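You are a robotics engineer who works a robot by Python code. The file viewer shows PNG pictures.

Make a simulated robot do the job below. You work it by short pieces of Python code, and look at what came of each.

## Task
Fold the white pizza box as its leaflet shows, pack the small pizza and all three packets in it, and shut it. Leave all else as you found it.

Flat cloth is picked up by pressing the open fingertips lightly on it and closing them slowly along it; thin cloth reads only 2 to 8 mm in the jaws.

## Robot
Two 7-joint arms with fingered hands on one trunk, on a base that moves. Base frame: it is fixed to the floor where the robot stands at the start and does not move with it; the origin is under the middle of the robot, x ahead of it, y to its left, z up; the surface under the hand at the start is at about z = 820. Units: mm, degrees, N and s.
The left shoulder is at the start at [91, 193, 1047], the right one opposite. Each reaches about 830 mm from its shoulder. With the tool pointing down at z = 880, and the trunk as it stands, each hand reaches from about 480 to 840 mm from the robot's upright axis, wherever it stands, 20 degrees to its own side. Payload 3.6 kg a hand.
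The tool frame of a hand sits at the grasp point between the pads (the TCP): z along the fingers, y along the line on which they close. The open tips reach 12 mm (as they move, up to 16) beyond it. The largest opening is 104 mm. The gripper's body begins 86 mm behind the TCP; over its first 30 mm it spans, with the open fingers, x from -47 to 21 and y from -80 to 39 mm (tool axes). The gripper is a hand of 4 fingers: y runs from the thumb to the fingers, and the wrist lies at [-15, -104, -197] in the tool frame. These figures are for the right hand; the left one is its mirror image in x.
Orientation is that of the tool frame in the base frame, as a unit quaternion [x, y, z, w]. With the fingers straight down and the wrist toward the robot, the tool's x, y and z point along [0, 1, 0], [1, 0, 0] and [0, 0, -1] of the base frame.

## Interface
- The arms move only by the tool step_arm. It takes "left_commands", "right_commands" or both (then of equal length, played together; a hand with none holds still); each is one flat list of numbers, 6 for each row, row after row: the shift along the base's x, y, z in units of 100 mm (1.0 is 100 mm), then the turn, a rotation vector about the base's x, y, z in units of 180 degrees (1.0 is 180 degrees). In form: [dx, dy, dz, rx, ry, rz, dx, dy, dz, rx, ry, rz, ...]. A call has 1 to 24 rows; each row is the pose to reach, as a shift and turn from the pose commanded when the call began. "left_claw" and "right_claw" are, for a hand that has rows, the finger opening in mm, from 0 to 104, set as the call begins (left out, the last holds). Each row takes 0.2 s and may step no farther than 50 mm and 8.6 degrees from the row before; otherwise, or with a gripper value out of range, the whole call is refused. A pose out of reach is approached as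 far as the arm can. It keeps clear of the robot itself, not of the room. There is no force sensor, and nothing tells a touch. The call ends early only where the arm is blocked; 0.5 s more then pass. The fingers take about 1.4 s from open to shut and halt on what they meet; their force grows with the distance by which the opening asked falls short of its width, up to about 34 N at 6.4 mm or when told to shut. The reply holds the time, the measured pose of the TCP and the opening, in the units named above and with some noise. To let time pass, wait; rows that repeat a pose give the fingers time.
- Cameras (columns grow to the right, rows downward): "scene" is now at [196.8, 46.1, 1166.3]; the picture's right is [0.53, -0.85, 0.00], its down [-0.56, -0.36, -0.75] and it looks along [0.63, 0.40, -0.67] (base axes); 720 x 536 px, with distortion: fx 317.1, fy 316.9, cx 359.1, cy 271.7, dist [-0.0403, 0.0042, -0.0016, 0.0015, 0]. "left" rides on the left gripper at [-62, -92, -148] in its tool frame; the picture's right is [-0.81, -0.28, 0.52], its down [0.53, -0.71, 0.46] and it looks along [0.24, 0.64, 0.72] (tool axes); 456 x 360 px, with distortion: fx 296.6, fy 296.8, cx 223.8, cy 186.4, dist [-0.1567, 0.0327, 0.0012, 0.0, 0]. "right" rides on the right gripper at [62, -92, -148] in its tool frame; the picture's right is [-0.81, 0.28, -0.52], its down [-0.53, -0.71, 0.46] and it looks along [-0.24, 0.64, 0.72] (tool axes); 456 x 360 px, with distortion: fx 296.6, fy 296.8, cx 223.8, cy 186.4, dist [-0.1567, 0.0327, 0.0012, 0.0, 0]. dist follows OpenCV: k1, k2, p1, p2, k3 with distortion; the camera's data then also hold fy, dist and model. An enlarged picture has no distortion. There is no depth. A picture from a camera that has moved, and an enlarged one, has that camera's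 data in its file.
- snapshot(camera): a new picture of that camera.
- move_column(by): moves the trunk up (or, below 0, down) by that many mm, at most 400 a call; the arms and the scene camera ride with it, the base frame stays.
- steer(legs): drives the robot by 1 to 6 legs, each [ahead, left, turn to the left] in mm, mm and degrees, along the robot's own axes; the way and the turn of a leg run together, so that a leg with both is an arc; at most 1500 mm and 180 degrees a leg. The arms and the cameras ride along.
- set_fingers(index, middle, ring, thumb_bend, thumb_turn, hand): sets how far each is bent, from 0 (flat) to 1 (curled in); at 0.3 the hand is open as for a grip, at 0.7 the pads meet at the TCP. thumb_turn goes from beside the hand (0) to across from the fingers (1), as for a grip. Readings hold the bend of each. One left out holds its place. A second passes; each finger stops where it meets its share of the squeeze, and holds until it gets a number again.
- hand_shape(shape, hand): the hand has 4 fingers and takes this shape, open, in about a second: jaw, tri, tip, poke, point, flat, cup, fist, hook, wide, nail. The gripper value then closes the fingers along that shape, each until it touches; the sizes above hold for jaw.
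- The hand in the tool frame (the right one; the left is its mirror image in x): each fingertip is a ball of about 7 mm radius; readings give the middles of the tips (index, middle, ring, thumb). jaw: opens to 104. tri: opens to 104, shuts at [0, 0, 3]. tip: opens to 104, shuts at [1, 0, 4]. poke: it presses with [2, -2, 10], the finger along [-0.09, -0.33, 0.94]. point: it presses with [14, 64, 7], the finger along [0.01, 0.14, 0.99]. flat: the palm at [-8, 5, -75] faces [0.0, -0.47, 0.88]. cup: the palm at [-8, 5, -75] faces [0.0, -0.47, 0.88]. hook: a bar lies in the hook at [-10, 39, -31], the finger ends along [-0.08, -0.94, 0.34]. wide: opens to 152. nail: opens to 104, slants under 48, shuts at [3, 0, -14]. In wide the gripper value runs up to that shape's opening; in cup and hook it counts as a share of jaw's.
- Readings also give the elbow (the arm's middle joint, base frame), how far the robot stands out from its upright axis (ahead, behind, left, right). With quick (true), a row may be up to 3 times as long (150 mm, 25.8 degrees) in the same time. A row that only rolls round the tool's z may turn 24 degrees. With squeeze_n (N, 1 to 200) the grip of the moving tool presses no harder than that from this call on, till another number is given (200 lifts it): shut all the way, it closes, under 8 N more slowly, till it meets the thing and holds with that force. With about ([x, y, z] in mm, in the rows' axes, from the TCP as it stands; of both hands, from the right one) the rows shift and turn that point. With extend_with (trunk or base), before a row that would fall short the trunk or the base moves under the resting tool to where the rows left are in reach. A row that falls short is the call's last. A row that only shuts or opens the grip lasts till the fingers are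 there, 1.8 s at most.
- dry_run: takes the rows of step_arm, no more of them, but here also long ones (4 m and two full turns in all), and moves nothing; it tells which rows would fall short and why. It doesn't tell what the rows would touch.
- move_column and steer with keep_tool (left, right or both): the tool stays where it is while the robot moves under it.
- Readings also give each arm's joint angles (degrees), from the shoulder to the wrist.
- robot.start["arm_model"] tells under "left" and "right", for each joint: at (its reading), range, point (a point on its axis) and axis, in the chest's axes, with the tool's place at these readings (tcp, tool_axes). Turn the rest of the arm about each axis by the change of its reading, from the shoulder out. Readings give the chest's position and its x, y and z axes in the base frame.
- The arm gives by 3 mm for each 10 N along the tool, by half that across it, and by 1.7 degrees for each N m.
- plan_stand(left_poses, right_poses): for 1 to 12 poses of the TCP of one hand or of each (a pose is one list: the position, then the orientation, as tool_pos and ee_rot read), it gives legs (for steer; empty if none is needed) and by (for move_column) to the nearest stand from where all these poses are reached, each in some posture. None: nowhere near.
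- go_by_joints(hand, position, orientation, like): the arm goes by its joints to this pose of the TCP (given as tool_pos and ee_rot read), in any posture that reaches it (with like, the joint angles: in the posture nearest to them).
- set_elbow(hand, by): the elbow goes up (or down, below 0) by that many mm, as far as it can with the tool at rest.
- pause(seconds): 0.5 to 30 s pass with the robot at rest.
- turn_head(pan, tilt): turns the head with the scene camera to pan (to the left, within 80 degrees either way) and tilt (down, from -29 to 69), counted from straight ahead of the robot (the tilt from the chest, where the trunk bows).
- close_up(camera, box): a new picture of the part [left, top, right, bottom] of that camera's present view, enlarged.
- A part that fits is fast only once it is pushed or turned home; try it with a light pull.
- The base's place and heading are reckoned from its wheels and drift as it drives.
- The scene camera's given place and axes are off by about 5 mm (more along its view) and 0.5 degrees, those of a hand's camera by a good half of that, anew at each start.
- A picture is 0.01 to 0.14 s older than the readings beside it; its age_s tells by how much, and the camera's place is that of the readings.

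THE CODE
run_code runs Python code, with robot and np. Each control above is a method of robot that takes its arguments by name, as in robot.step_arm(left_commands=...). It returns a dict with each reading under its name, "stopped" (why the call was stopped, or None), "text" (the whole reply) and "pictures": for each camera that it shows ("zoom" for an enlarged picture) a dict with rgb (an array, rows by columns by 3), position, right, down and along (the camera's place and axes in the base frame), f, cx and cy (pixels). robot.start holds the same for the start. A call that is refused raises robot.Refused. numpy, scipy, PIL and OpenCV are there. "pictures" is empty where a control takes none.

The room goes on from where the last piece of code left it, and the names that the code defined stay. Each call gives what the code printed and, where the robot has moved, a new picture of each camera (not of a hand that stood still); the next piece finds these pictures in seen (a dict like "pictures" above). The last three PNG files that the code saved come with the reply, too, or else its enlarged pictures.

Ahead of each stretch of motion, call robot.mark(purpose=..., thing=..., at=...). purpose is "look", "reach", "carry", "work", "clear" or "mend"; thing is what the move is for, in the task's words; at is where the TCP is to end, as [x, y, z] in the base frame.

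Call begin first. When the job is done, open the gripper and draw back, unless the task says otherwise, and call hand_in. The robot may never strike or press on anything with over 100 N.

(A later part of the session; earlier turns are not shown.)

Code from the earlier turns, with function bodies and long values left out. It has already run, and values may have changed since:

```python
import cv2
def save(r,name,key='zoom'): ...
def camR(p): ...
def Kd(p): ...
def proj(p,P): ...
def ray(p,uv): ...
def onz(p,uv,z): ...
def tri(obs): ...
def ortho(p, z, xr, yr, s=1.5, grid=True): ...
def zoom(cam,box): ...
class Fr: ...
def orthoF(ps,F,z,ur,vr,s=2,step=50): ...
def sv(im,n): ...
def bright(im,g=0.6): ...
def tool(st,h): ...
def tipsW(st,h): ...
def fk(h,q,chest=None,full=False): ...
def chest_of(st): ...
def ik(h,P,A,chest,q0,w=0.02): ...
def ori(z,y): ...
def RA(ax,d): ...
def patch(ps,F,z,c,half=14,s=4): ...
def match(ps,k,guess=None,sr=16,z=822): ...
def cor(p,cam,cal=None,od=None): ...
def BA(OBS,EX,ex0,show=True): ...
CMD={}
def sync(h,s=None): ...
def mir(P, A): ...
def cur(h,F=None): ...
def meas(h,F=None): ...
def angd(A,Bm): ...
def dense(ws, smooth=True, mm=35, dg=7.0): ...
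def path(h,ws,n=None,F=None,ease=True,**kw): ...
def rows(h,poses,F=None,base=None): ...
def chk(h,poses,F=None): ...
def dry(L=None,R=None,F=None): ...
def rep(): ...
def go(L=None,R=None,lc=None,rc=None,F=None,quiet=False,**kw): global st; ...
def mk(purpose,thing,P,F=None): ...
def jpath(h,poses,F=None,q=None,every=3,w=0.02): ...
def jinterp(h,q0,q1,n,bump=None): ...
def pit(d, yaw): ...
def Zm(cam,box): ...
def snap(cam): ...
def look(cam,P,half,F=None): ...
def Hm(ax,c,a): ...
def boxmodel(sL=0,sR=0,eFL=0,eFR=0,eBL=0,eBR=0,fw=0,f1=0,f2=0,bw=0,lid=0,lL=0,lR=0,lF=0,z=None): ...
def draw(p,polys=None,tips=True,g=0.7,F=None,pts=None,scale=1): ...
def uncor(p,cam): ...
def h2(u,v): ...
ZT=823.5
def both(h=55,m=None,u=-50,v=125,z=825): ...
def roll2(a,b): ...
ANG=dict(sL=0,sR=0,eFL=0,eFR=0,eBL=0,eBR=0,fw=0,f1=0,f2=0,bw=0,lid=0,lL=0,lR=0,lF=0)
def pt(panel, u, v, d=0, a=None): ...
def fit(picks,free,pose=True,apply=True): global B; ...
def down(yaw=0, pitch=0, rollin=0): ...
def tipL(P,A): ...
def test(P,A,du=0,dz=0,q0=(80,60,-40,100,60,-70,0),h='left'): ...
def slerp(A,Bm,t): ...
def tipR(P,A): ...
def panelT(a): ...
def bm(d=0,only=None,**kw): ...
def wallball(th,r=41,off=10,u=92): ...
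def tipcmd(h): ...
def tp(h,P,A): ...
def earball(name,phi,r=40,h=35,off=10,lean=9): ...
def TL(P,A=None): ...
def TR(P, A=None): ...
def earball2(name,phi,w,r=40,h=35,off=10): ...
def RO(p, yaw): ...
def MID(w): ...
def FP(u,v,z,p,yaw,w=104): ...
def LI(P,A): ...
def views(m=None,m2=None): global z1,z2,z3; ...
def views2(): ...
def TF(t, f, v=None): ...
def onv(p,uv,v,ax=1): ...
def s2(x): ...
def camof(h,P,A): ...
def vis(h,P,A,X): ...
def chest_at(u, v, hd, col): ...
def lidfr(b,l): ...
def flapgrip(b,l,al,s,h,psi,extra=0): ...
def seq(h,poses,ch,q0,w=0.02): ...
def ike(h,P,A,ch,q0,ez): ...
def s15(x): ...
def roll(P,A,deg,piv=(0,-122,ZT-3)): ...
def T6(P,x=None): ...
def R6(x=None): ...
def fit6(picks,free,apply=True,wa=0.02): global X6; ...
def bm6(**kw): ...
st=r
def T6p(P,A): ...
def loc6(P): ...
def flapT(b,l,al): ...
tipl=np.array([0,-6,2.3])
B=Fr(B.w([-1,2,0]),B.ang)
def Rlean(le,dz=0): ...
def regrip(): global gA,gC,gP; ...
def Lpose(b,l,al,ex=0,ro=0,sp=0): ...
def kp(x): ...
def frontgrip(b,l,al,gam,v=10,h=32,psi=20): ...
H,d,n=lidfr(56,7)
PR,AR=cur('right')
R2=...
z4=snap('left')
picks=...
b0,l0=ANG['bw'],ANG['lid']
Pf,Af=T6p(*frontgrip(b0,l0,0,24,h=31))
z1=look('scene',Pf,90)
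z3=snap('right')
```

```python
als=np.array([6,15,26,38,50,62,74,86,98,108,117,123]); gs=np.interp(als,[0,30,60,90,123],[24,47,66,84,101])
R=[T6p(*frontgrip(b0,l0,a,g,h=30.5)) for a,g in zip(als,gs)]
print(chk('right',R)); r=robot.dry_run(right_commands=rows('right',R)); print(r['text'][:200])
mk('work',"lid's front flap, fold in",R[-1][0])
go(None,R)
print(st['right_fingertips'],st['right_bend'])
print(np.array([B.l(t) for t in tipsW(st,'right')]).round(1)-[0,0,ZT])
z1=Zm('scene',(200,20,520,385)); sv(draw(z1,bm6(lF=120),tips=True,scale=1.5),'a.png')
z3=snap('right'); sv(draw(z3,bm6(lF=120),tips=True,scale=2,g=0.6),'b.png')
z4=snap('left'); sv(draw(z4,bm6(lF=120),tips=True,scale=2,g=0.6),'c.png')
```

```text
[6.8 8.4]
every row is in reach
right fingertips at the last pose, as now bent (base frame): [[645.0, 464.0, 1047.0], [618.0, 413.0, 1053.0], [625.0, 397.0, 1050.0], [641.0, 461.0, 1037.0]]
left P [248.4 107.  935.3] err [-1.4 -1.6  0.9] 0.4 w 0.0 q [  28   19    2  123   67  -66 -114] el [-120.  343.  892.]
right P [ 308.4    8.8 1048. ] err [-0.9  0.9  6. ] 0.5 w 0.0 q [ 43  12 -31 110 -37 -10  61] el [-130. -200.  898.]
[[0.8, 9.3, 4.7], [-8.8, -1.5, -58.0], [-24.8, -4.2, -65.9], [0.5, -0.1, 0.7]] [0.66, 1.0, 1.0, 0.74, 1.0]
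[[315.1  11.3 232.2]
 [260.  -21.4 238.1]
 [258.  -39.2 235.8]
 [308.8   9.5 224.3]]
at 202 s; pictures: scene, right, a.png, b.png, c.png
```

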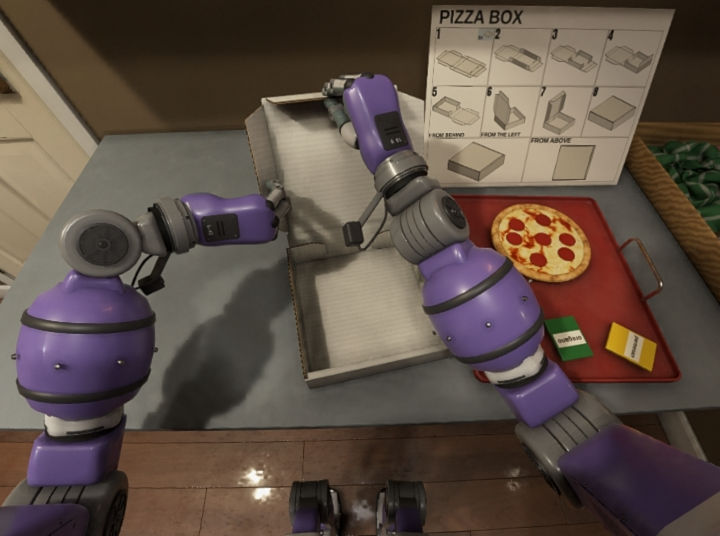

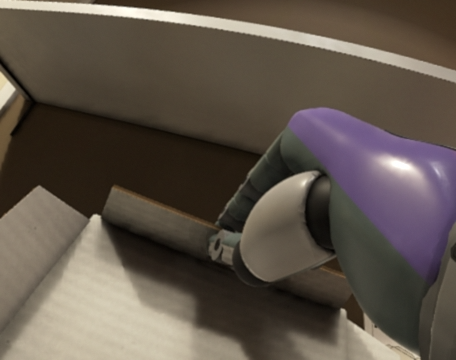

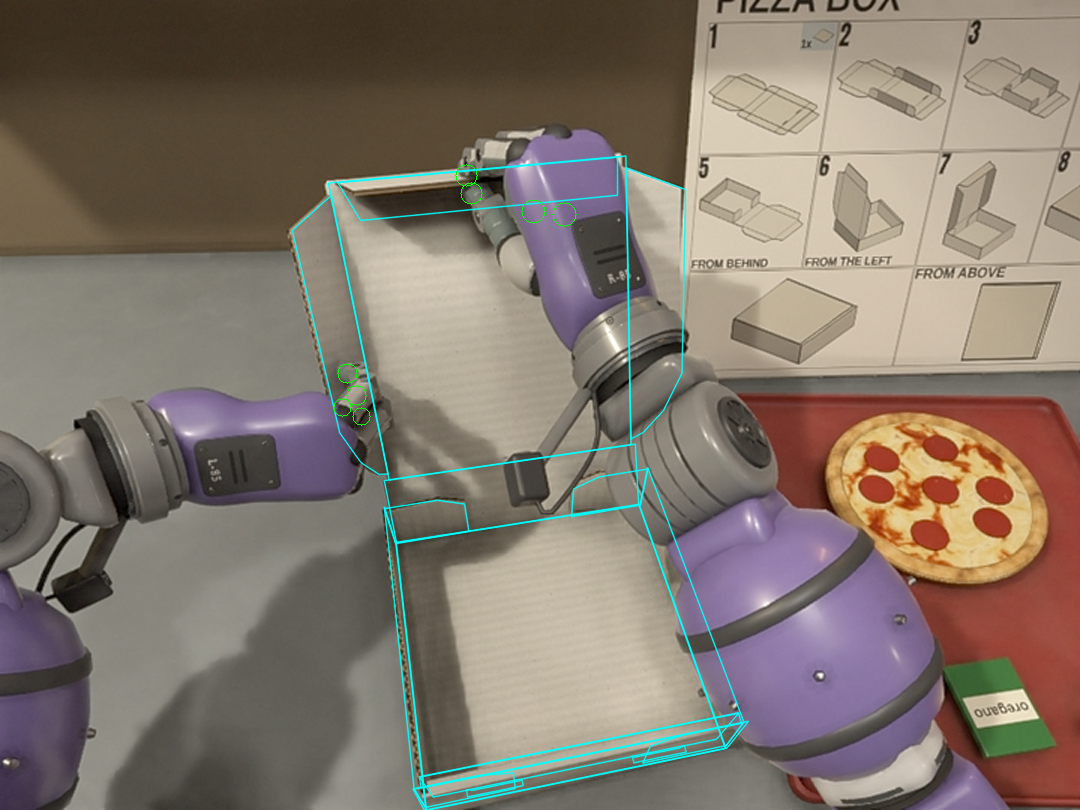

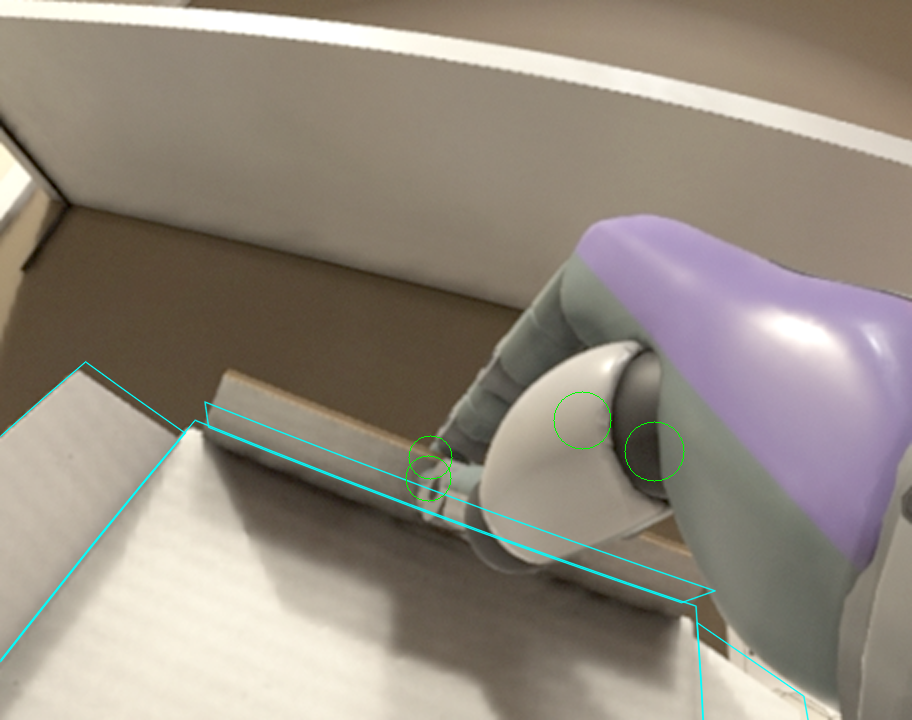

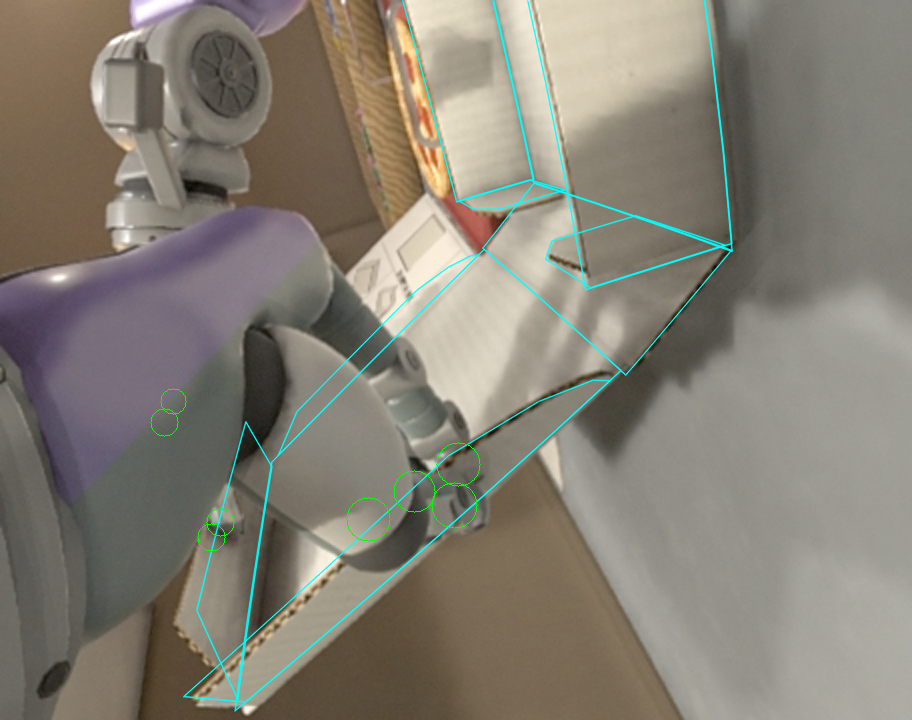

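```python
H,d,n=lidfr(b0,l0); d6=R6()@d; n6=R6()@n
PR,AR=cur('right')
R=[(PR-k*d6+0.1*k*n6,T6p(*frontgrip(b0,l0,0,101+k*0.9))[1]) for k in(4,8,12)]
mk('work',"lid's front flap, fold in",R[-1][0])
go(None,R)
print(np.array([B.l(t) for t in tipsW(st,'right')]).round(1)-[0,0,ZT])
z1=Zm('scene',(230,50,430,200)); sv(draw(z1,bm6(lF=120),tips=True,scale=1.5),'a.png')
z4=snap('left'); sv(draw(z4,bm6(lF=120),tips=True,scale=2,g=0.6),'c.png')
```

```text
STOPPED t: 202.8
left_tool_pos: [538.3, 516.1, 936.6]
left_ee_rot: [0.834, 0.055, 0.547, -0.04]
left_grip_width: 0.0
left_shape: jaw
left_bend: [0.71, 0.72, 0.73, 0.65, 1.0]
left_fingertips: [[-6.1, 1.2, 3.1], [10.9, -0.8, 2.0], [27.4, -3.9, -2.3], [-0.4, -12.2, 2.4]]
left_joint angles: [28.1, 19.1, 2.4, 123.2, 67.1, -65.9, -113.6]
left_elbow: [101.7, 535.8, 891.9]
right_tool_pos: [638.1, 455.8, 1054.9]
right_ee_rot: [0.275, 0.714, 0.619, 0.179]
right_grip_width: 0.0
right_shape: tip
right_bend: [0.66, 1.0, 1.0, 0.74, 1.0]
right_fingertips: [[0.8, 9.3, 4.7], [-8.8, -1.5, -58.0], [-24.8, -4.2, -65.9], [1.0, -2.0, 1.3]]
right_joint angles: [38.0, 4.2, -23.7, 107.0, -42.9, 2.5, 58.5]
right_elbow: [327.4, 87.5, 883.3]
right joints allow a turn about the tool's z of: [30.0, -300.0]
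trunk travel left (down, up): [-419.0, 117.0]
robot x, y, heading: [107.9, 222.1, 20.8]
stands out: [592.0, 260.0, 371.0, 265.0]
chest position: [155.9, 238.9, 1194.8]
chest axes: [[0.8371, 0.3155, -0.447], [-0.3526, 0.9358, 0.0002], [0.4183, 0.1574, 0.8946]]
head pan, tilt: [0.0, 58.1]
stopped in row 3 (right hand): the arm was blocked; the commanded pose is now the measured one
left P [248.1 108.3 936.6] err [-1.7 -0.3  2.2] 0.3 w 0.0 q [  28   19    2  123   67  -66 -114] el [-120.  343.  892.]
right P [ 304.5    6.3 1054.9] err [ 2.1 -1.5 22.8] 3.6 w 0.0 q [ 38   4 -24 107 -43   2  58] el [-148. -158.  883.]
[[310.3   8.7 239.8]
 [254.9 -24.1 239. ]
 [253.2 -41.8 236.4]
 [305.    7.7 229.3]]
at 203 s; pictures: scene, right, a.png, c.png
```

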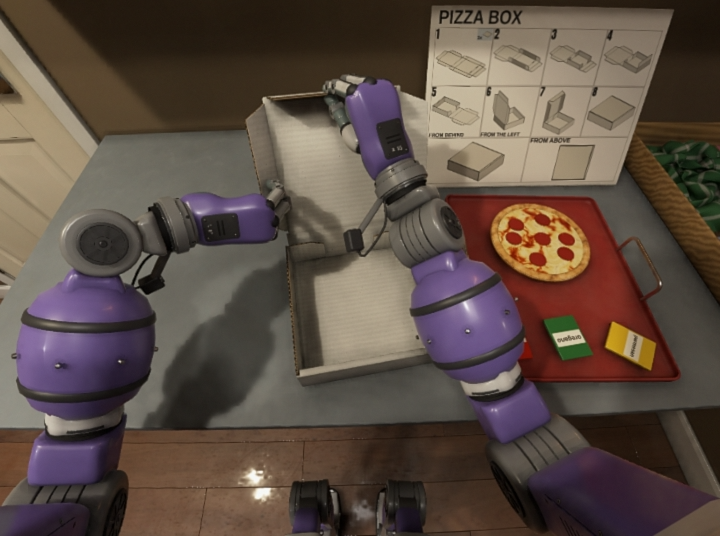

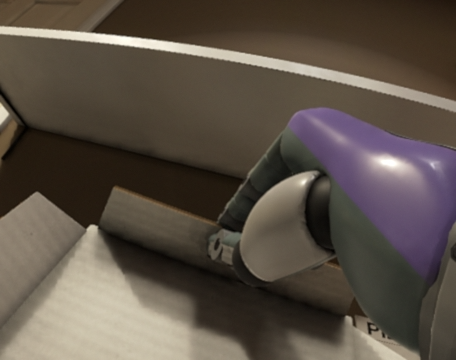

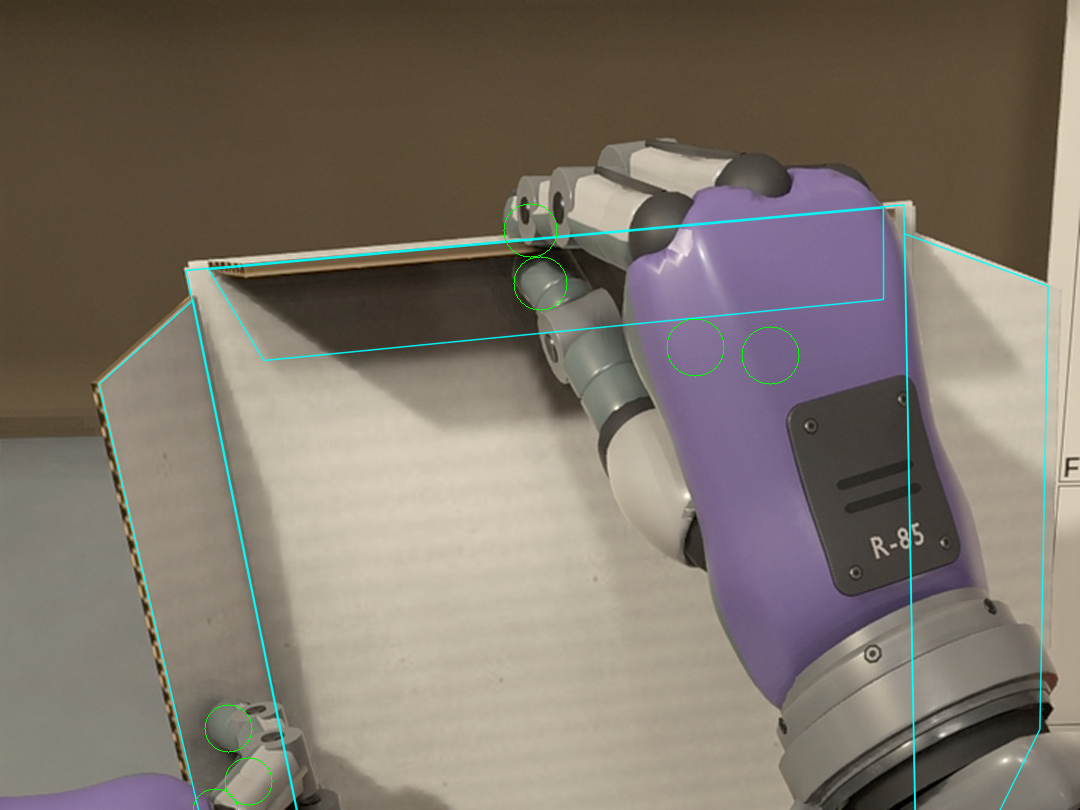

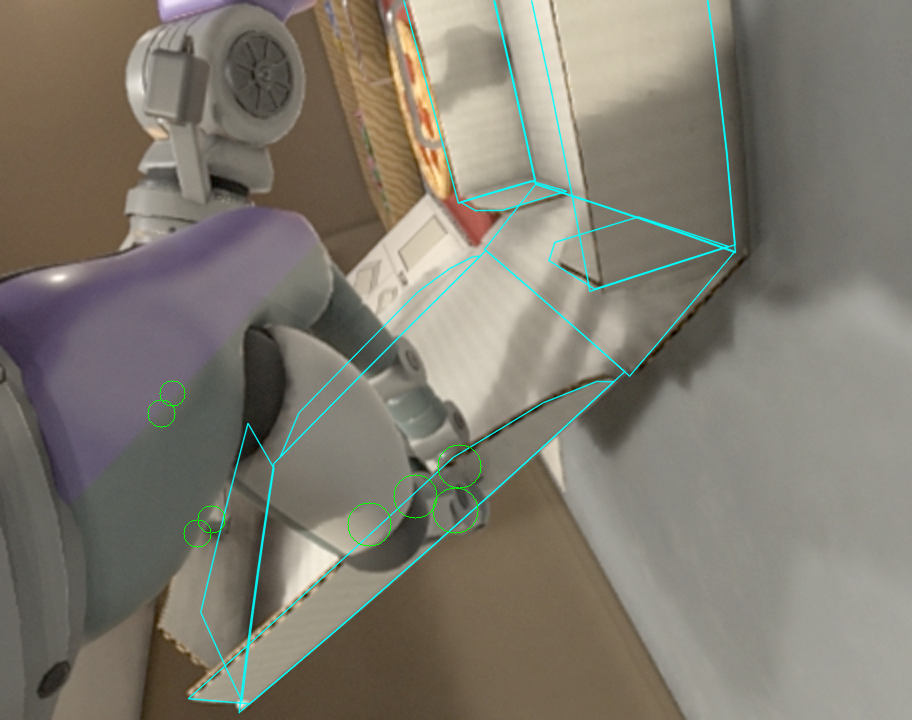

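```python
z1=Zm('scene',(370,300,490,390)); sv(draw(z1,None,tips=False,scale=1.5),'a.png')
z4=Zm('left',(130,0,330,158)); sv(draw(z4,None,tips=False,scale=2),'b.png')
q=np.array(st['right_joint angles']); P,A,pts=fk('right',q,chest_of(st),True)
print((np.array([B.l(p) for p in pts])-[0,0,ZT]).round())
p=snap('scene')
W=B.l(pts[5]); E=B.l(pts[3]); W2=B.l(P+A@[-15,-104,-197]); print(W2-[0,0,ZT],np.linalg.norm(W2-E))
im=draw(p,None,tips=False,scale=1.5)
for s,r in((0,42),(60,45),(100,60),(135,66),(170,55),(220,40),(290,55)):
    c=W2+(E-W2)*s/np.linalg.norm(W2-E); uv=proj(p,B.w(c))[0]*1.5; dd=np.linalg.norm(B.w(c)-p['position'])
    cv2.circle(im,tuple(int(a) for a in uv),int(r*p['f']*1.5/((B.w(c)-p['position'])@p['along'])),(0,255,0),1); print(s,(c-[0,0,ZT]).round())
sv(im,'c.png')
```

```text
[[-224.  -67.  362.]
 [-235. -134.  362.]
 [-218. -144.  271.]
 [-150. -159.   62.]
 [ -57. -135.   76.]
 [ 111.  -82.  160.]
 [ 158.  -66.  185.]]
[111.7 -82.3 160.6] 290.00553820606865
0 [112. -82. 161.]
60 [ 58. -98. 140.]
100 [  22. -109.  127.]
135 [ -10. -118.  115.]
170 [ -42. -127.  103.]
220 [ -87. -141.   86.]
290 [-150. -159.   62.]
at 203 s; pictures: a.png, b.png, c.png
```

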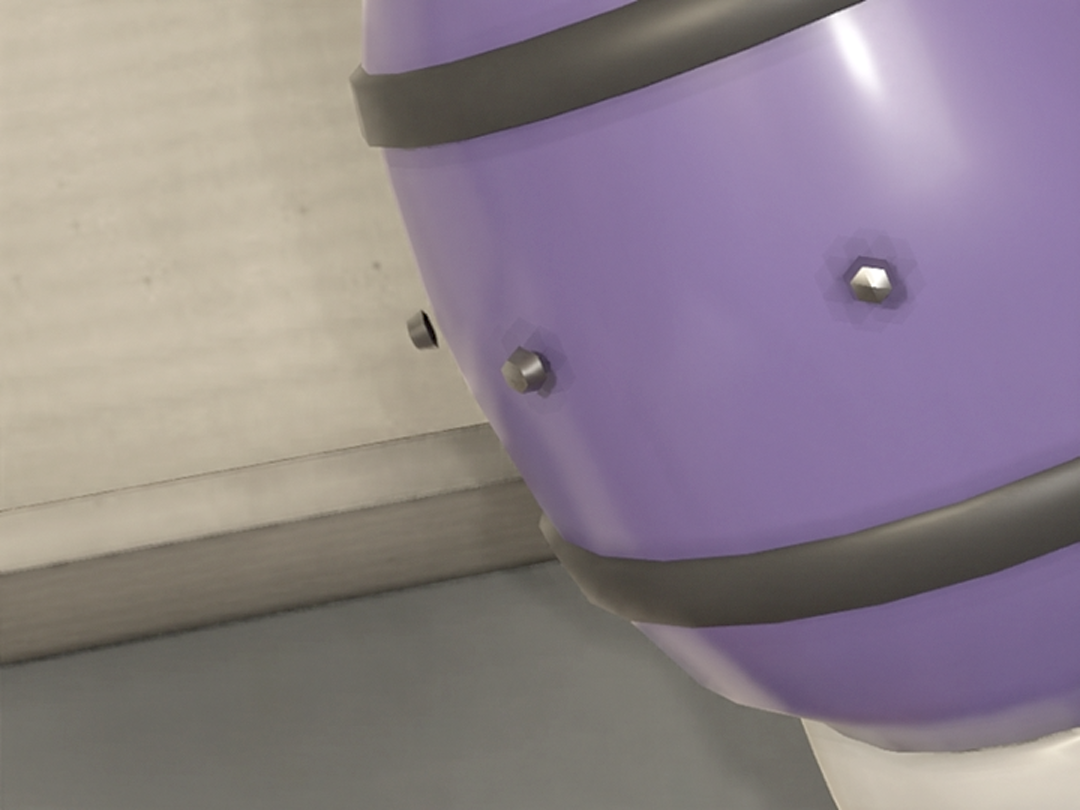

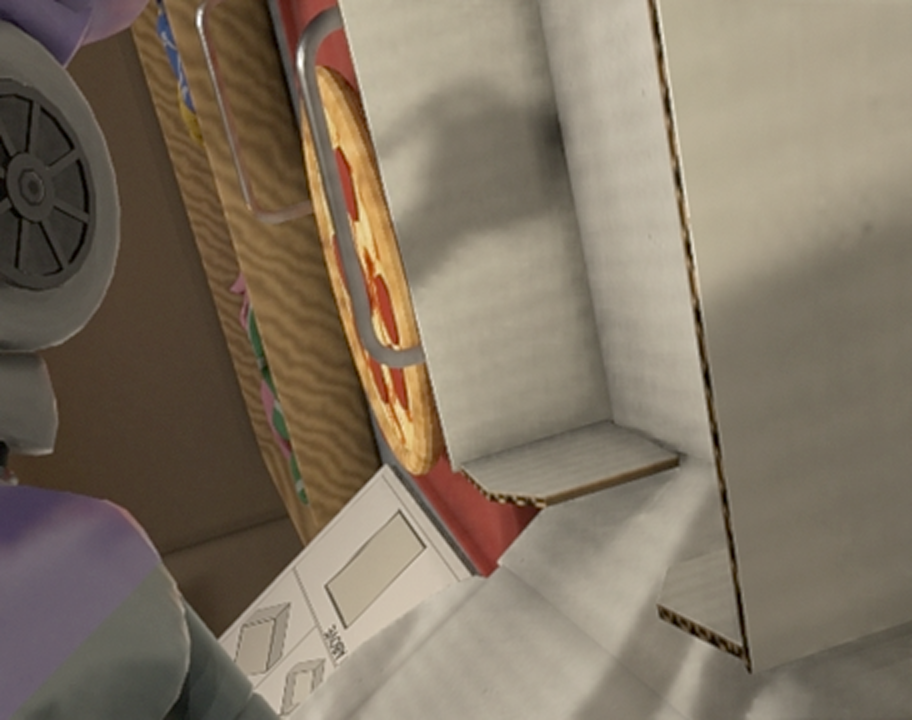

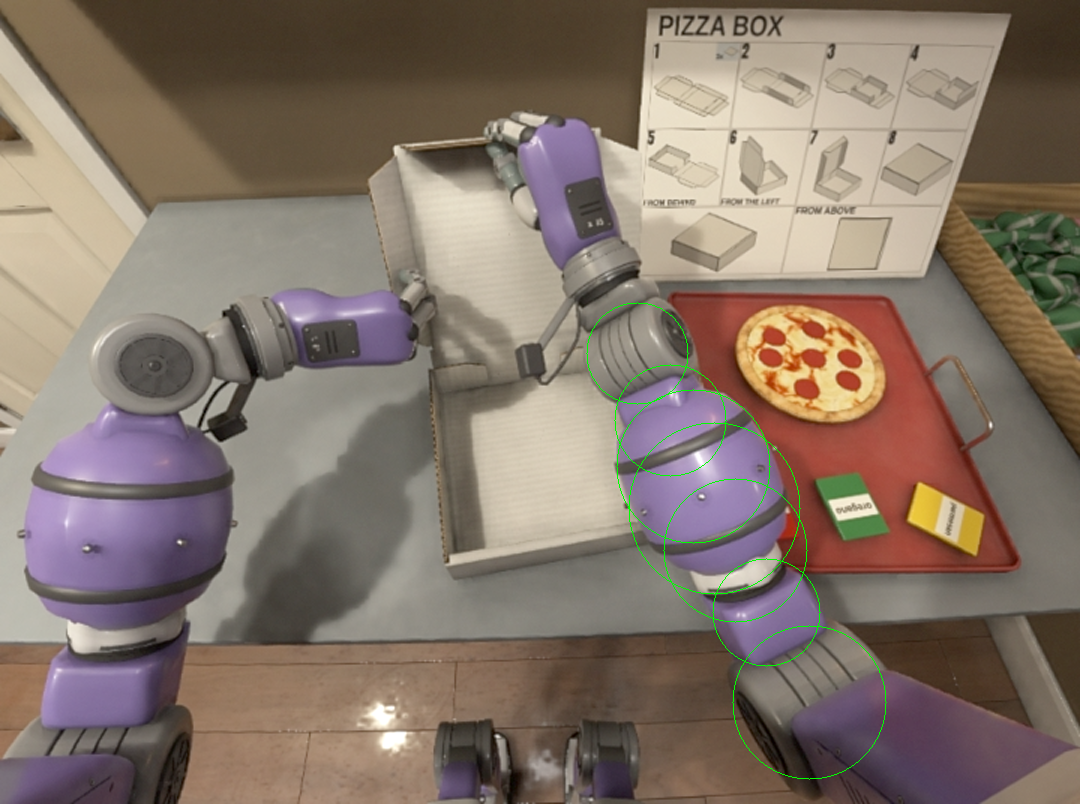

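```python
p=snap('scene')
for nm,uv,z in(('leaflet BL',(418,186),820.5),('leaflet BR',(617,184),820.5),('tray FL',(476,381),832),('tray FR',(680,380),832),('tray BL',(446,196),832),('tray BR',(594,198),832),('hL1',(462,236),884),('hL2',(471,285),884),('hR1',(637,238),884),('hR2',(661,284),884),('pizza',(541,242),853),('edge',(300,422),820.5),('edge',(600,408),820.5)):
    print(nm,B.l(onz(p,np.array([uv]),z)[0]).round())
OBS={}  # world-frame obstacle points, refreshed as needed
def seg(a,b,n=12): return np.linspace(a,b,n)
def setobs():
    o=[]
    for a,b in(((0,103,56),(0,-103,56)),((0,103,52),(210,103,52)),((0,-103,52),(210,-103,52))): o+=list(B.w(T6(seg(np.array(a)+[0,0,ZT],np.array(b)+[0,0,ZT],20))))
    OBS['box']=np.array(o)
setobs()
OBS['handles']=np.vstack([seg(onz(p,np.array([[462,236]]),884)[0],onz(p,np.array([[471,285]]),884)[0]),seg(onz(p,np.array([[637,238]]),884)[0],onz(p,np.array([[661,284]]),884)[0])])
pc=onz(p,np.array([[541,242]]),853)[0]; OBS['pizza']=np.array([pc+[r*np.cos(t),r*np.sin(t),3] for r in(0,30,60,85) for t in np.linspace(0,6.28,16)])
E1=onz(p,np.array([[300,422]]),820.5)[0]; E2=onz(p,np.array([[600,408]]),820.5)[0]; ed=(E2-E1)/np.linalg.norm(E2-E1); en=np.array([-ed[1],ed[0],0])
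def spheres(h,q,ch):
    P,A,pts=fk(h,q,ch,True); s=-1 if h=='left' else 1
    W=P+A@[-15*s,-104,-197]; ax=(pts[4]-W)/np.linalg.norm(pts[4]-W)
    S=[(W,42),(W+85*ax,58),(W+125*ax,58),(W+170*ax,42),(pts[4],42),(pts[3],58),(P+A@[62*s,-92,-148],22),(P+A@[-13*s,-80,-150],36),(P+A@[-13*s,-30,-110],38)]
    return S
def clear(h,poses,q=None,ch=None,F=None,show=True):
    F=B if F is None else F
    q=np.array(st[h+'_joint angles']) if q is None else q; ch=chest_of(st) if ch is None else ch; best={}
    for i,(P,A) in enumerate(poses):
        q,e,er=ik(h,F.w(P),F.R@A,ch,q)
        if e>2 or er>2: best['short']=(i,round(e),round(er))
        for j,(c,r) in enumerate(spheres(h,q,ch)):
            t=(c-E1)@en; dt=(c[2]-820.5 if t>0 else np.hypot(t,max(0,c[2]-820.5)))-r
            ds={'table':dt}; ds.update({k:np.linalg.norm(o-c,axis=1).min()-r for k,o in OBS.items()})
            for k,v in ds.items():
                if k not in best or v<best[k][0]: best[k]=(round(float(v)),i,j)
    if show: print(h,best,q.round())
    return q
print(en); clear('right',[cur('right')]); clear('left',[cur('left')])
```

```text
leaflet BL [ 364. -168.  820.]
leaflet BR [ 304. -598.  820.]
tray FL [ -38. -143.  832.]
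tray FR [ -91. -437.  832.]
tray BL [ 316. -211.  832.]
tray BR [ 263. -509.  832.]
hL1 [ 176. -181.  884.]
hL2 [  86. -163.  884.]
hR1 [ 125. -469.  884.]
hR2 [  39. -451.  884.]
pizza [ 163. -330.  853.]
edge [-49. 107. 820.]
edge [-103. -307.  820.]
[0.9 0.4 0. ]
right {'table': (34, 0, 5), 'box': (-8, 0, 2), 'handles': (41, 0, 1), 'pizza': (137, 0, 1)} [ 38.   4. -24. 107. -43.   2.  59.]
left {'table': (59, 0, 4), 'box': (95, 0, 8), 'handles': (324, 0, 8), 'pizza': (400, 0, 8)} [  28.   19.    3.  123.   68.  -66. -114.]
at 203 s; pictures: none, as the robot has not moved
```

```python
X6=np.array([-0.5,0,0,0,0,0.5]); setobs()
b0,l0=54,7.8; H,d,n=lidfr(b0,l0)
def Rflap(b,l,al,lead,s=140,h=29,psi=-15): return mir(*flapgrip(b,l,al,s,h,psi,lead))
P1,A1=T6p(*frontgrip(b0,l0,72,82,h=33)); P2,A2=T6p(*frontgrip(b0,l0,55,66,h=42)); P3,A3=T6p(*frontgrip(b0,l0,58,60,h=72))
Pg,Ag=T6p(*Rflap(b0,l0,0,28)); Ppre=Pg+[-6,-42,4]
Ra=path('right',[(P1,A1),(P2,A2),(P3,A3)],n=8)
CMDs=dict(CMD); CMD['right']=(B.w(P3),B.R@A3)
Rb=path('right',[(P3+[-18,-90,-5],slerp(A3,Ag,0.35)),(Ppre+[-25,-25,40],slerp(A3,Ag,0.75)),(Ppre,Ag)],dg=7.8)
CMD.update(CMDs)
print(len(Rb),angd(A3,Ag),chk('right',Ra+Rb),Pg-[0,0,ZT])
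q=clear('right',Ra[1:]); q=clear('right',Rb+[(Pg,Ag)],q=q); jpath('right',Ra+Rb)
RS=[T6p(*Rflap(b0,l0,a,ld)) for a,ld in((20,25),(45,18),(70,8),(95,-5),(122,-20))]
clear('right',RS,q=q); dry(None,(Ra+Rb)[1::2]+RS)
```

```text
17 120.10162515559772 [28.5  7.9] [ 309.4 -128.5  165.7]
right {'table': (33, 0, 5), 'box': (38, 0, 2), 'handles': (52, 0, 2), 'pizza': (117, 4, 5)} [ 78.  18. -39. 118.  20. -76.  49.]
right {'table': (119, 8, 5), 'box': (154, 0, 5), 'handles': (120, 10, 4), 'pizza': (102, 17, 6), 'short': (17, 14, 4)} [ 103.   16.  -85.   11.  163. -113. -161.]
0 [ 42.  10. -30. 110. -37.  -9.  59.] 0.0 0.0 [-135. -193.  895.]
3 [ 59.  20. -42. 118. -10. -42.  54.] 0.0 0.0 [ -73. -252.  944.]
6 [ 74.  19. -42. 116.  14. -66.  50.] 0.0 0.0 [ -17. -256.  996.]
9 [ 75.  28. -38. 120.  29. -61.  41.] 0.0 0.0 [ -31. -298. 1013.]
12 [ 74.  46. -41. 115.  60. -29.  10.] 0.0 0.0 [ -85. -371. 1046.]
15 [ 63.  39. -19.  98. 114. -49. -65.] 0.0 0.0 [ -96. -347. 1002.]
18 [  71.   33.  -15.   66.  127.  -85. -102.] 0.0 0.0 [ -58. -329. 1016.]
21 [  91.   24.  -23.   26.  120. -113. -134.] 0.0 0.0 [  15. -294. 1085.]
22 [ 102.   24.  -78.   13.  163. -114. -150.] 5.9 1.8 [  34. -280. 1117.]
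23 [ 103.   23.  -82.   14.  163. -114. -156.] 13.0 4.0 [  37. -274. 1119.]
24 [ 104.   21.  -86.   13.  163. -114. -161.] 18.7 5.8 [  42. -265. 1121.]
right {'short': (4, 107, 34), 'table': (148, 0, 6), 'box': (196, 0, 8), 'handles': (175, 0, 8), 'pizza': (118, 0, 6)} [ 119.   -3. -105.    3.  141.  -85. -109.]
right hand would fall short: row 12 (row 12: joint 6 at its end (1 is at the shoulder); short by 21.0 mm and 11.0 degrees; another posture of the arm reaches the last pose; with extend_with the robot looks for a place from which the rows are in reach)
right fingertips at the last pose, as now bent (base frame): [[666.0, 381.0, 995.0], [631.0, 362.0, 1046.0], [636.0, 364.0, 1064.0], [667.0, 371.0, 999.0]]
at 203 s; pictures: scene
```

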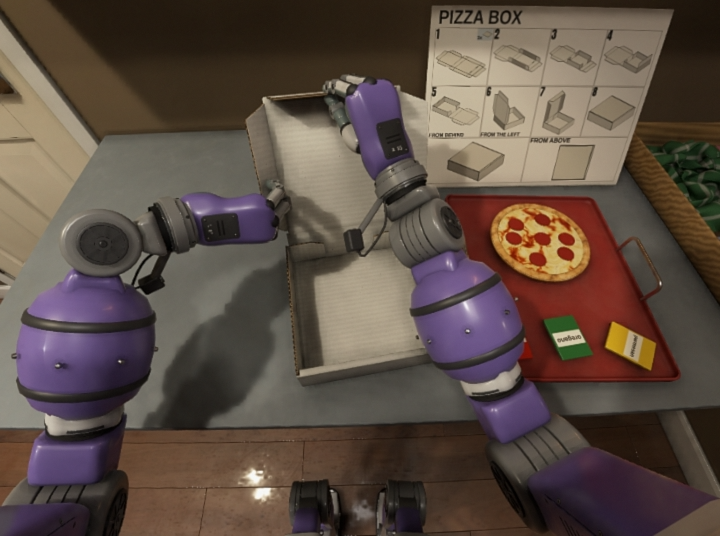

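```python
PLc,ALc=cur('left'); piv=PLc+ALc@tipl; YW=-8.5
def yw(P,A,k=1.):
    Rz=RA([0,0,1],YW*k); return piv+Rz@(np.array(P)-piv),Rz@A
def Rflap(b,l,al,lead,s=125,h=29,psi=-8): return mir(*flapgrip(b,l,al,s,h,psi,lead))
Pg,Ag=yw(*T6p(*Rflap(b0,l0,0,31))); Ppre=Pg+[-14,-40,6]
CMDs=dict(CMD); CMD['right']=(B.w(P3),B.R@A3)
Rb=path('right',[(P3+[-28,-90,-8],slerp(A3,Ag,0.35)),(Ppre+[-20,-22,42],slerp(A3,Ag,0.75)),(Ppre,Ag)],dg=7.8)
CMD.update(CMDs)
print(len(Rb),angd(A3,Ag),chk('right',Ra+Rb),Pg-[0,0,ZT])
q=clear('right',Ra[1:]); q=clear('right',Rb+[(Pg,Ag)],q=q)
RS=[yw(*T6p(*Rflap(b0,l0,a,ld))) for a,ld in((20,25),(45,18),(70,8),(95,-5),(122,-20))]
clear('right',RS,q=q); dry(None,(Ra+Rb)[1::2]+[(Pg,Ag)]+RS)
Lb=[yw(PLc,ALc,k) for k in np.clip(np.linspace(0,2,len(Rb)),0,1)]
clear('left',Lb)
```

```text
16 111.4599653854349 [32.1  7.8] [ 265.6 -133.   152.2]
right {'table': (33, 0, 5), 'box': (38, 0, 2), 'handles': (52, 0, 2), 'pizza': (117, 4, 5)} [ 78.  18. -39. 118.  20. -76.  49.]
right {'table': (98, 16, 6), 'box': (154, 0, 5), 'handles': (82, 12, 2), 'pizza': (62, 16, 6)} [  71.   26.  -19.   58.  120.  -99. -140.]
right {'table': (53, 4, 5), 'box': (110, 4, 4), 'handles': (110, 4, 2), 'pizza': (88, 0, 6)} [ 53.  20. -27. 128.  25. -80. -57.]
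every row is in reach
right fingertips at the last pose, as now bent (base frame): [[637.0, 362.0, 982.0], [594.0, 347.0, 1028.0], [597.0, 347.0, 1046.0], [636.0, 352.0, 986.0]]
left {'table': (58, 15, 5), 'box': (96, 0, 8), 'handles': (324, 0, 8), 'pizza': (400, 0, 8)} [  32.   23.    3.  117.   78.  -71. -122.]
at 203 s; pictures: scene
```

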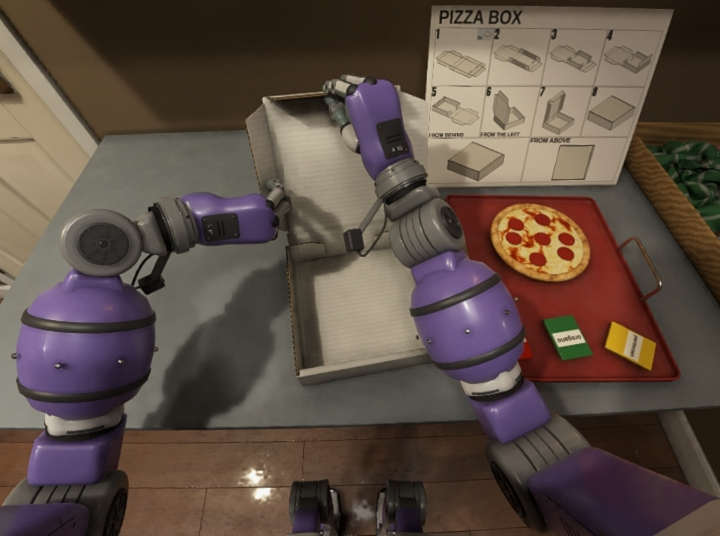

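```python
mk('clear',"lid's front flap",P3)
ok=go(None,Ra,rc=40)
if ok:
    Rb=path('right',[(P3+[-42,-90,0],slerp(A3,Ag,0.35)),(Ppre+[-22,-24,45],slerp(A3,Ag,0.75)),(Ppre,Ag)],dg=7.8)
    kk=np.clip((np.arange(len(Rb))-4)/(len(Rb)-6),0,1); kk=kk*kk*(3-2*kk)
    Lb=[yw(PLc,ALc,k) for k in kk]
    mk('reach',"lid's right flap",Ppre)
    go(Lb,Rb,rc=44)
    o=yw(T6((0,0,ZT)),np.eye(3))[0]; B=Fr(B.w([o[0],o[1],0]),B.ang+YW+X6[5]); X6=np.zeros(6); ANG.update(bw=54,lid=7.8,lF=52)
    z1=Zm('scene',(200,20,520,405)); sv(draw(z1,bm6(),tips=True,scale=1.5),'a.png')
    z3=snap('right'); sv(draw(z3,bm6(),tips=True,scale=2,g=0.6),'b.png')
    z4=snap('left'); sv(draw(z4,bm6(),tips=True,scale=2,g=0.6),'c.png')
```

```text
left P [249.2 107.2 937.3] err [-0.6 -1.4  2.9] 0.3 w 0.0 q [  28   19    2  123   67  -66 -113] el [-117.  345.  894.]
right P [ 304.    12.1 1106.3] err [ 2.1  1.6 -3. ] 0.4 w 41.7 q [ 81  21 -44 118  22 -74  54] el [   5. -269. 1028.]
left P [248.5 108.6 938. ] err [-0.6 -0.8  3.6] 0.6 w 0.0 q [  31   23    3  118   78  -70 -120] el [-102.  359.  904.]
right P [ 253.5 -173.5  980.9] err [ 1.8 -0.5 -0.8] 0.2 w 44.1 q [ 89  44 -69  55 -20  90  22] el [ -45. -363. 1085.]
at 210 s; pictures: scene, right, left, a.png, b.png, c.png
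```

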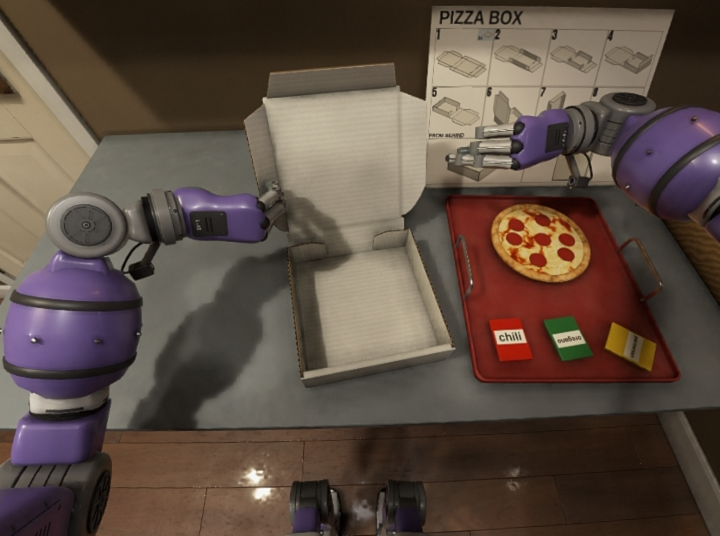

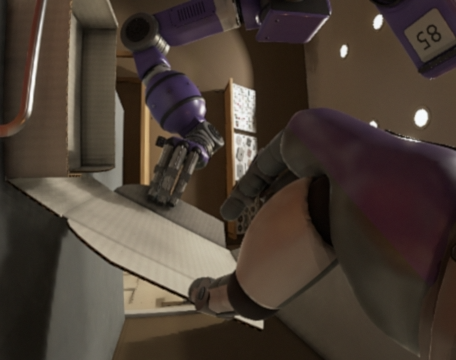

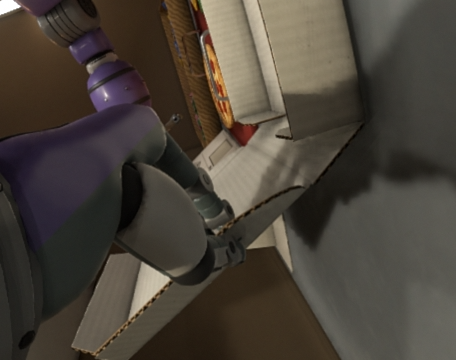

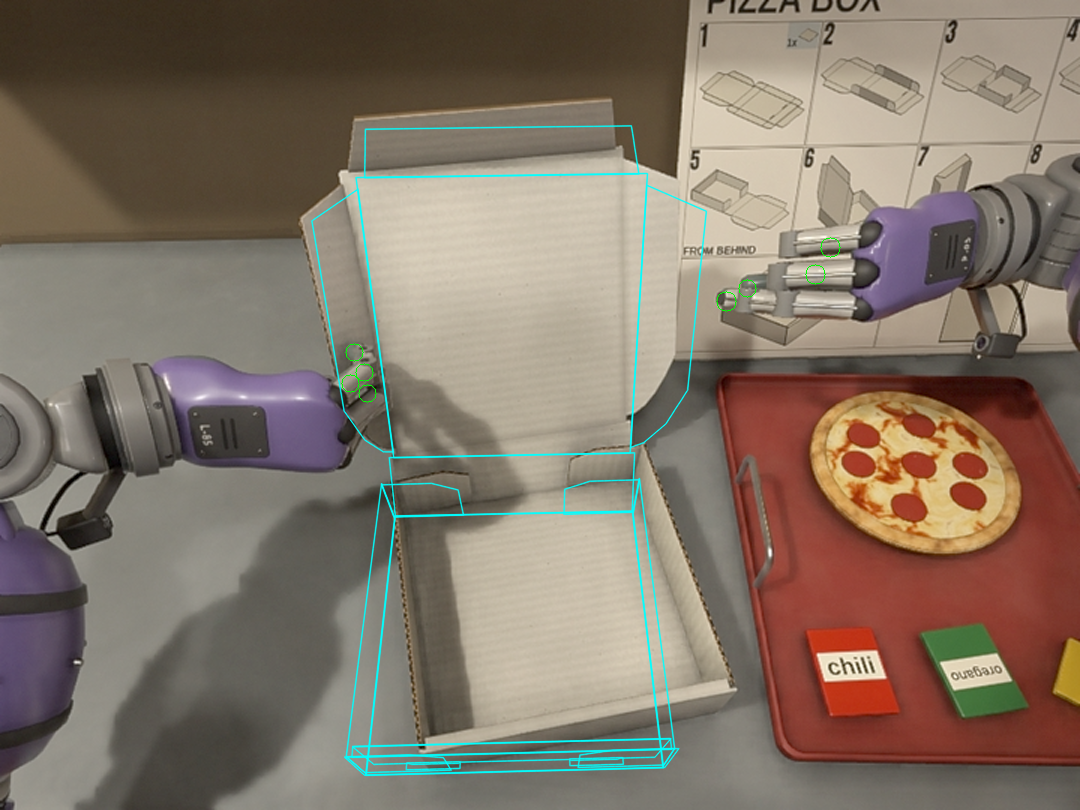

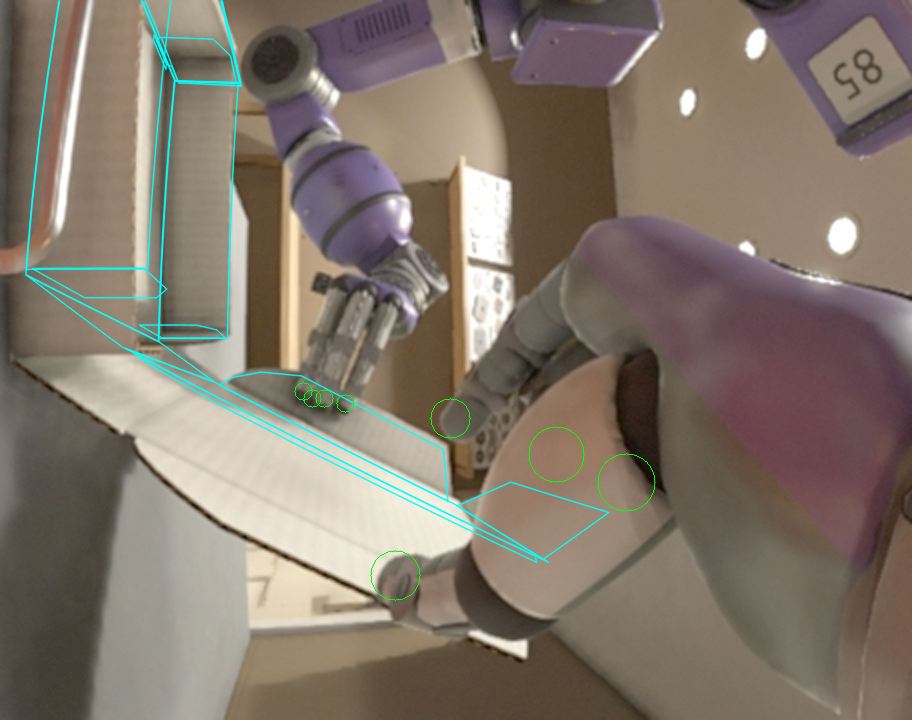

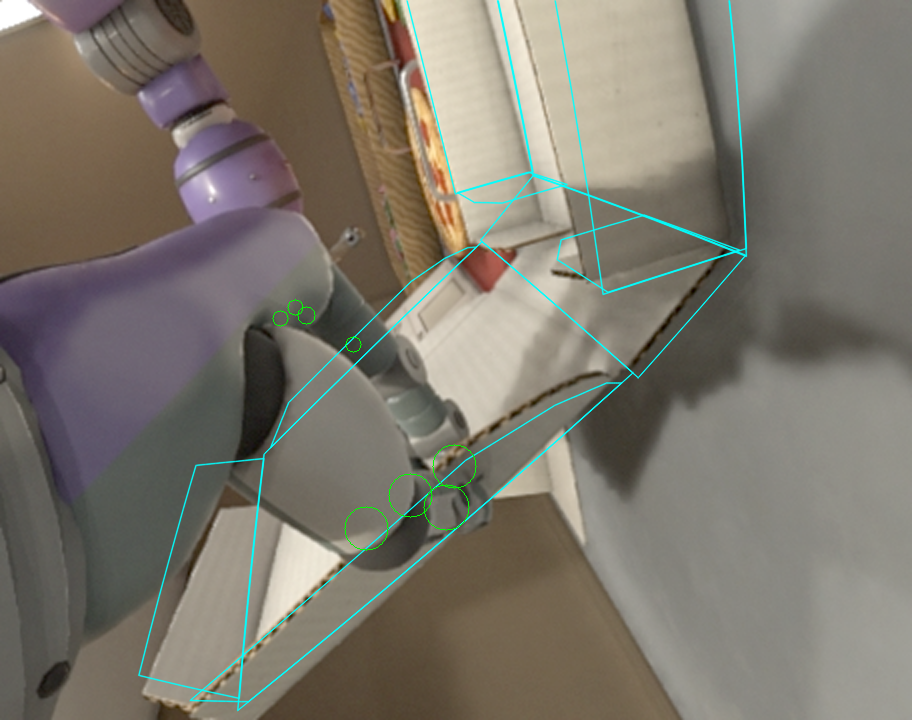

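```python
picks=[(z1,s15((354,117)),('lF',512,81,1.5)),(z1,s15((611,99)),('lF',512,-81,1.5)),(z1,s15((339,171)),('lid',469,98.3)),(z1,s15((622,148)),('lid',469,-98.3)),(z1,s15((680,183)),('lR',445.5,-141)),(z1,s15((301,218)),('lL',445.5,141,1.5)),(z1,s15((675,358)),('lR',318,-141)),
(z1,s15((423,746)),('sL',1,153.5,1.5)),(z1,s15((733,685)),('sR',1,-153.5,1.5)),(z1,s15((643,446)),('sR',210.5,-153.5,1.5)),(z1,s15((393,484)),('sL',210.5,153.5,1.5)),
(z3,s2((13,358)),('bw',213,-102,1.5)),(z3,s2((131,433)),('bw',265,-102,1.5)),(z3,s2((527,659)),('lR',445.5,-141,1.5)),
(z4,s2((725,250)),('bw',213,102,1.5)),(z4,s2((626,373)),('bw',265,102,1.5)),(z4,s2((585,277)),('sL',210.5,153.5,3))]
X6[5]=9
fit6(picks,['bw','lid','lL','lF','lR'],wa=0.05)
def flatten():
    global B,X6
    o=T6((106,0,ZT)); Bn=Fr(B.w([o[0],o[1],0]),B.ang+X6[5]); B=Fr(Bn.w([-106,0,0]),Bn.ang); X6=np.array([0,0,X6[2],X6[3],X6[4],0.]); setobs()
flatten(); print(B.ang,B.o,X6); rep()
b0,l0=ANG['bw'],ANG['lid']
for s,psi,ld in((125,-8,31),(110,0,35),(110,5,35),(100,5,38)):
    Pg,Ag=T6p(*Rflap(b0,l0,0,ld,s=s,psi=psi)); print(s,psi,ld,(Pg-[0,0,ZT]).round())
    RS=[T6p(*Rflap(b0,l0,a,l_,s=s,psi=psi)) for a,l_ in((20,25),(45,18),(70,8),(95,-5),(122,-20))]
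    q=clear('right',path('right',[(Pg,Ag)])); clear('right',RS,q=q)
```

```text
X6 [ 18.5 -25.4   1.3   1.4   0.   10.4] {'bw': np.float64(56.8), 'lid': np.float64(3.9), 'lL': np.float64(53.4), 'lF': np.float64(51.8), 'lR': np.float64(4.6)} res [1.  0.7 1.7 0.2 2.3 0.2 2.3 3.9 1.3 1.8 2.9 1.7 5.3 1.8 0.6 2.3 2.6]
32.33120492596735 [381.1 290.3   0. ] [0.  0.  1.3 1.4 0.  0. ]
left P [254. 107. 938.] err [-0.7 -0.7  3.6] 0.6 w 0.0 q [  31   23    3  118   78  -70 -120] el [-86. 372. 904.]
right P [ 247.1 -175.1  980.9] err [ 1.8 -0.6 -0.8] 0.2 w 44.1 q [ 89  44 -69  55 -20  90  22] el [ -60. -351. 1085.]
125 -8 31 [ 302. -134.  151.]
right {'table': (96, 1, 6), 'box': (165, 2, 8), 'handles': (129, 0, 1), 'pizza': (64, 1, 6), 'short': (2, 11, 3)} [ 98.  17. -72.  11. -24. 112.  16.]
right {'short': (4, 116, 37), 'table': (110, 0, 6), 'box': (175, 0, 8), 'handles': (150, 0, 8), 'pizza': (80, 0, 6)} [ 115.    1. -101.    3.  -33.   85.   57.]
110 0 35 [ 294. -133.  137.]
right {'table': (65, 2, 6), 'box': (149, 2, 8), 'handles': (117, 2, 8), 'pizza': (34, 2, 6)} [ 94.  18. -70.  12. -21. 110.  11.]
right {'table': (85, 0, 6), 'box': (110, 4, 6), 'handles': (90, 3, 6), 'pizza': (50, 0, 6)} [  71.   46.  -54.  122. -144.   46.  135.]
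110 5 35 [ 294. -133.  137.]
right {'table': (52, 2, 6), 'box': (143, 2, 8), 'handles': (109, 2, 8), 'pizza': (21, 2, 6)} [ 92.  20. -68.  16. -19. 108.   9.]
right {'table': (71, 0, 6), 'box': (97, 4, 6), 'handles': (76, 3, 6), 'pizza': (38, 0, 6)} [ 122.   49. -119.  122.   -5.  -33.   20.]
100 5 38 [ 289. -133.  128.]
right {'table': (47, 2, 6), 'box': (135, 2, 8), 'handles': (98, 2, 8), 'pizza': (13, 2, 6)} [ 87.  29. -67.  35. -18.  96.  10.]
right {'table': (63, 0, 6), 'box': (89, 4, 6), 'handles': (68, 3, 6), 'pizza': (30, 0, 6)} [ 118.   50. -116.  123.   -6.  -33.   17.]
at 210 s; pictures: none, as the robot has not moved
```

```python
for s,psi,ld in((125,3,42),(135,5,42),(120,0,40),(140,8,42)):
    Pg,Ag=T6p(*Rflap(b0,l0,4,ld-4,s=s,psi=psi,h=30)); print(s,psi,ld,(Pg-[0,0,ZT]).round())
    RS=[T6p(*Rflap(b0,l0,a,l_,s=s,psi=psi,h=30)) for a,l_ in zip(np.linspace(4,122,12),np.linspace(ld-4,-22,12))]
    q=clear('right',path('right',[(Pg,Ag)])); q=clear('right',RS[:6],q=q); clear('right',RS[6:],q=q)
    r=robot.dry_run(right_commands=rows('right',path('right',[(Pg,Ag)])+RS)); print(r['text'].split('\n')[0][:250])
```

```text
125 3 42 [ 299. -134.  151.]
right {'table': (81, 2, 6), 'box': (154, 2, 8), 'handles': (119, 0, 1), 'pizza': (46, 2, 6)} [ 89.  34. -67.  45. -19.  88.  16.]
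right {'table': (81, 0, 6), 'box': (145, 5, 8), 'handles': (97, 5, 6), 'pizza': (46, 0, 6)} [ 86.  56. -71.  95. -29.  36.  30.]
right {'table': (137, 0, 6), 'box': (116, 5, 6), 'handles': (94, 3, 6), 'pizza': (102, 0, 6)} [ 137.   43. -134.  121.  -15.  -29.   41.]
every row is in reach
135 5 42 [ 304. -135.  160.]
right {'table': (85, 2, 6), 'box': (158, 2, 8), 'handles': (119, 0, 1), 'pizza': (50, 2, 6)} [ 89.  33. -66.  45. -19.  87.  15.]
right {'table': (85, 0, 6), 'box': (150, 5, 8), 'handles': (99, 5, 6), 'pizza': (50, 0, 6)} [ 86.  56. -70.  95. -27.  36.  28.]
right {'table': (140, 0, 6), 'box': (118, 5, 6), 'handles': (96, 2, 6), 'pizza': (105, 0, 6)} [ 135.   44. -131.  121.  -14.  -29.   37.]
every row is in reach
120 0 40 [ 297. -134.  147.]
right {'table': (82, 2, 6), 'box': (155, 2, 8), 'handles': (120, 0, 1), 'pizza': (48, 2, 6)} [ 91.  31. -69.  39. -20.  93.  17.]
right {'table': (82, 0, 6), 'box': (146, 5, 8), 'handles': (101, 5, 6), 'pizza': (48, 0, 6)} [ 88.  56. -73.  93. -30.  39.  34.]
right {'table': (140, 0, 6), 'box': (119, 5, 6), 'handles': (98, 3, 6), 'pizza': (105, 0, 6)} [ 142.   39. -140.  120.  -17.  -28.   50.]
every row is in reach
140 8 42 [ 306. -135.  164.]
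right {'table': (81, 2, 6), 'box': (158, 2, 8), 'handles': (118, 0, 1), 'pizza': (47, 2, 6)} [ 88.  33. -65.  45. -17.  87.  13.]
right {'table': (81, 0, 6), 'box': (149, 5, 8), 'handles': (94, 5, 6), 'pizza': (47, 0, 6)} [ 84.  56. -68.  95. -25.  35.  24.]
right {'table': (136, 0, 6), 'box': (115, 5, 6), 'handles': (92, 2, 6), 'pizza': (101, 0, 6)} [ 129.   47. -124.  121.  -12.  -30.   29.]
every row is in reach
at 210 s; pictures: scene
```

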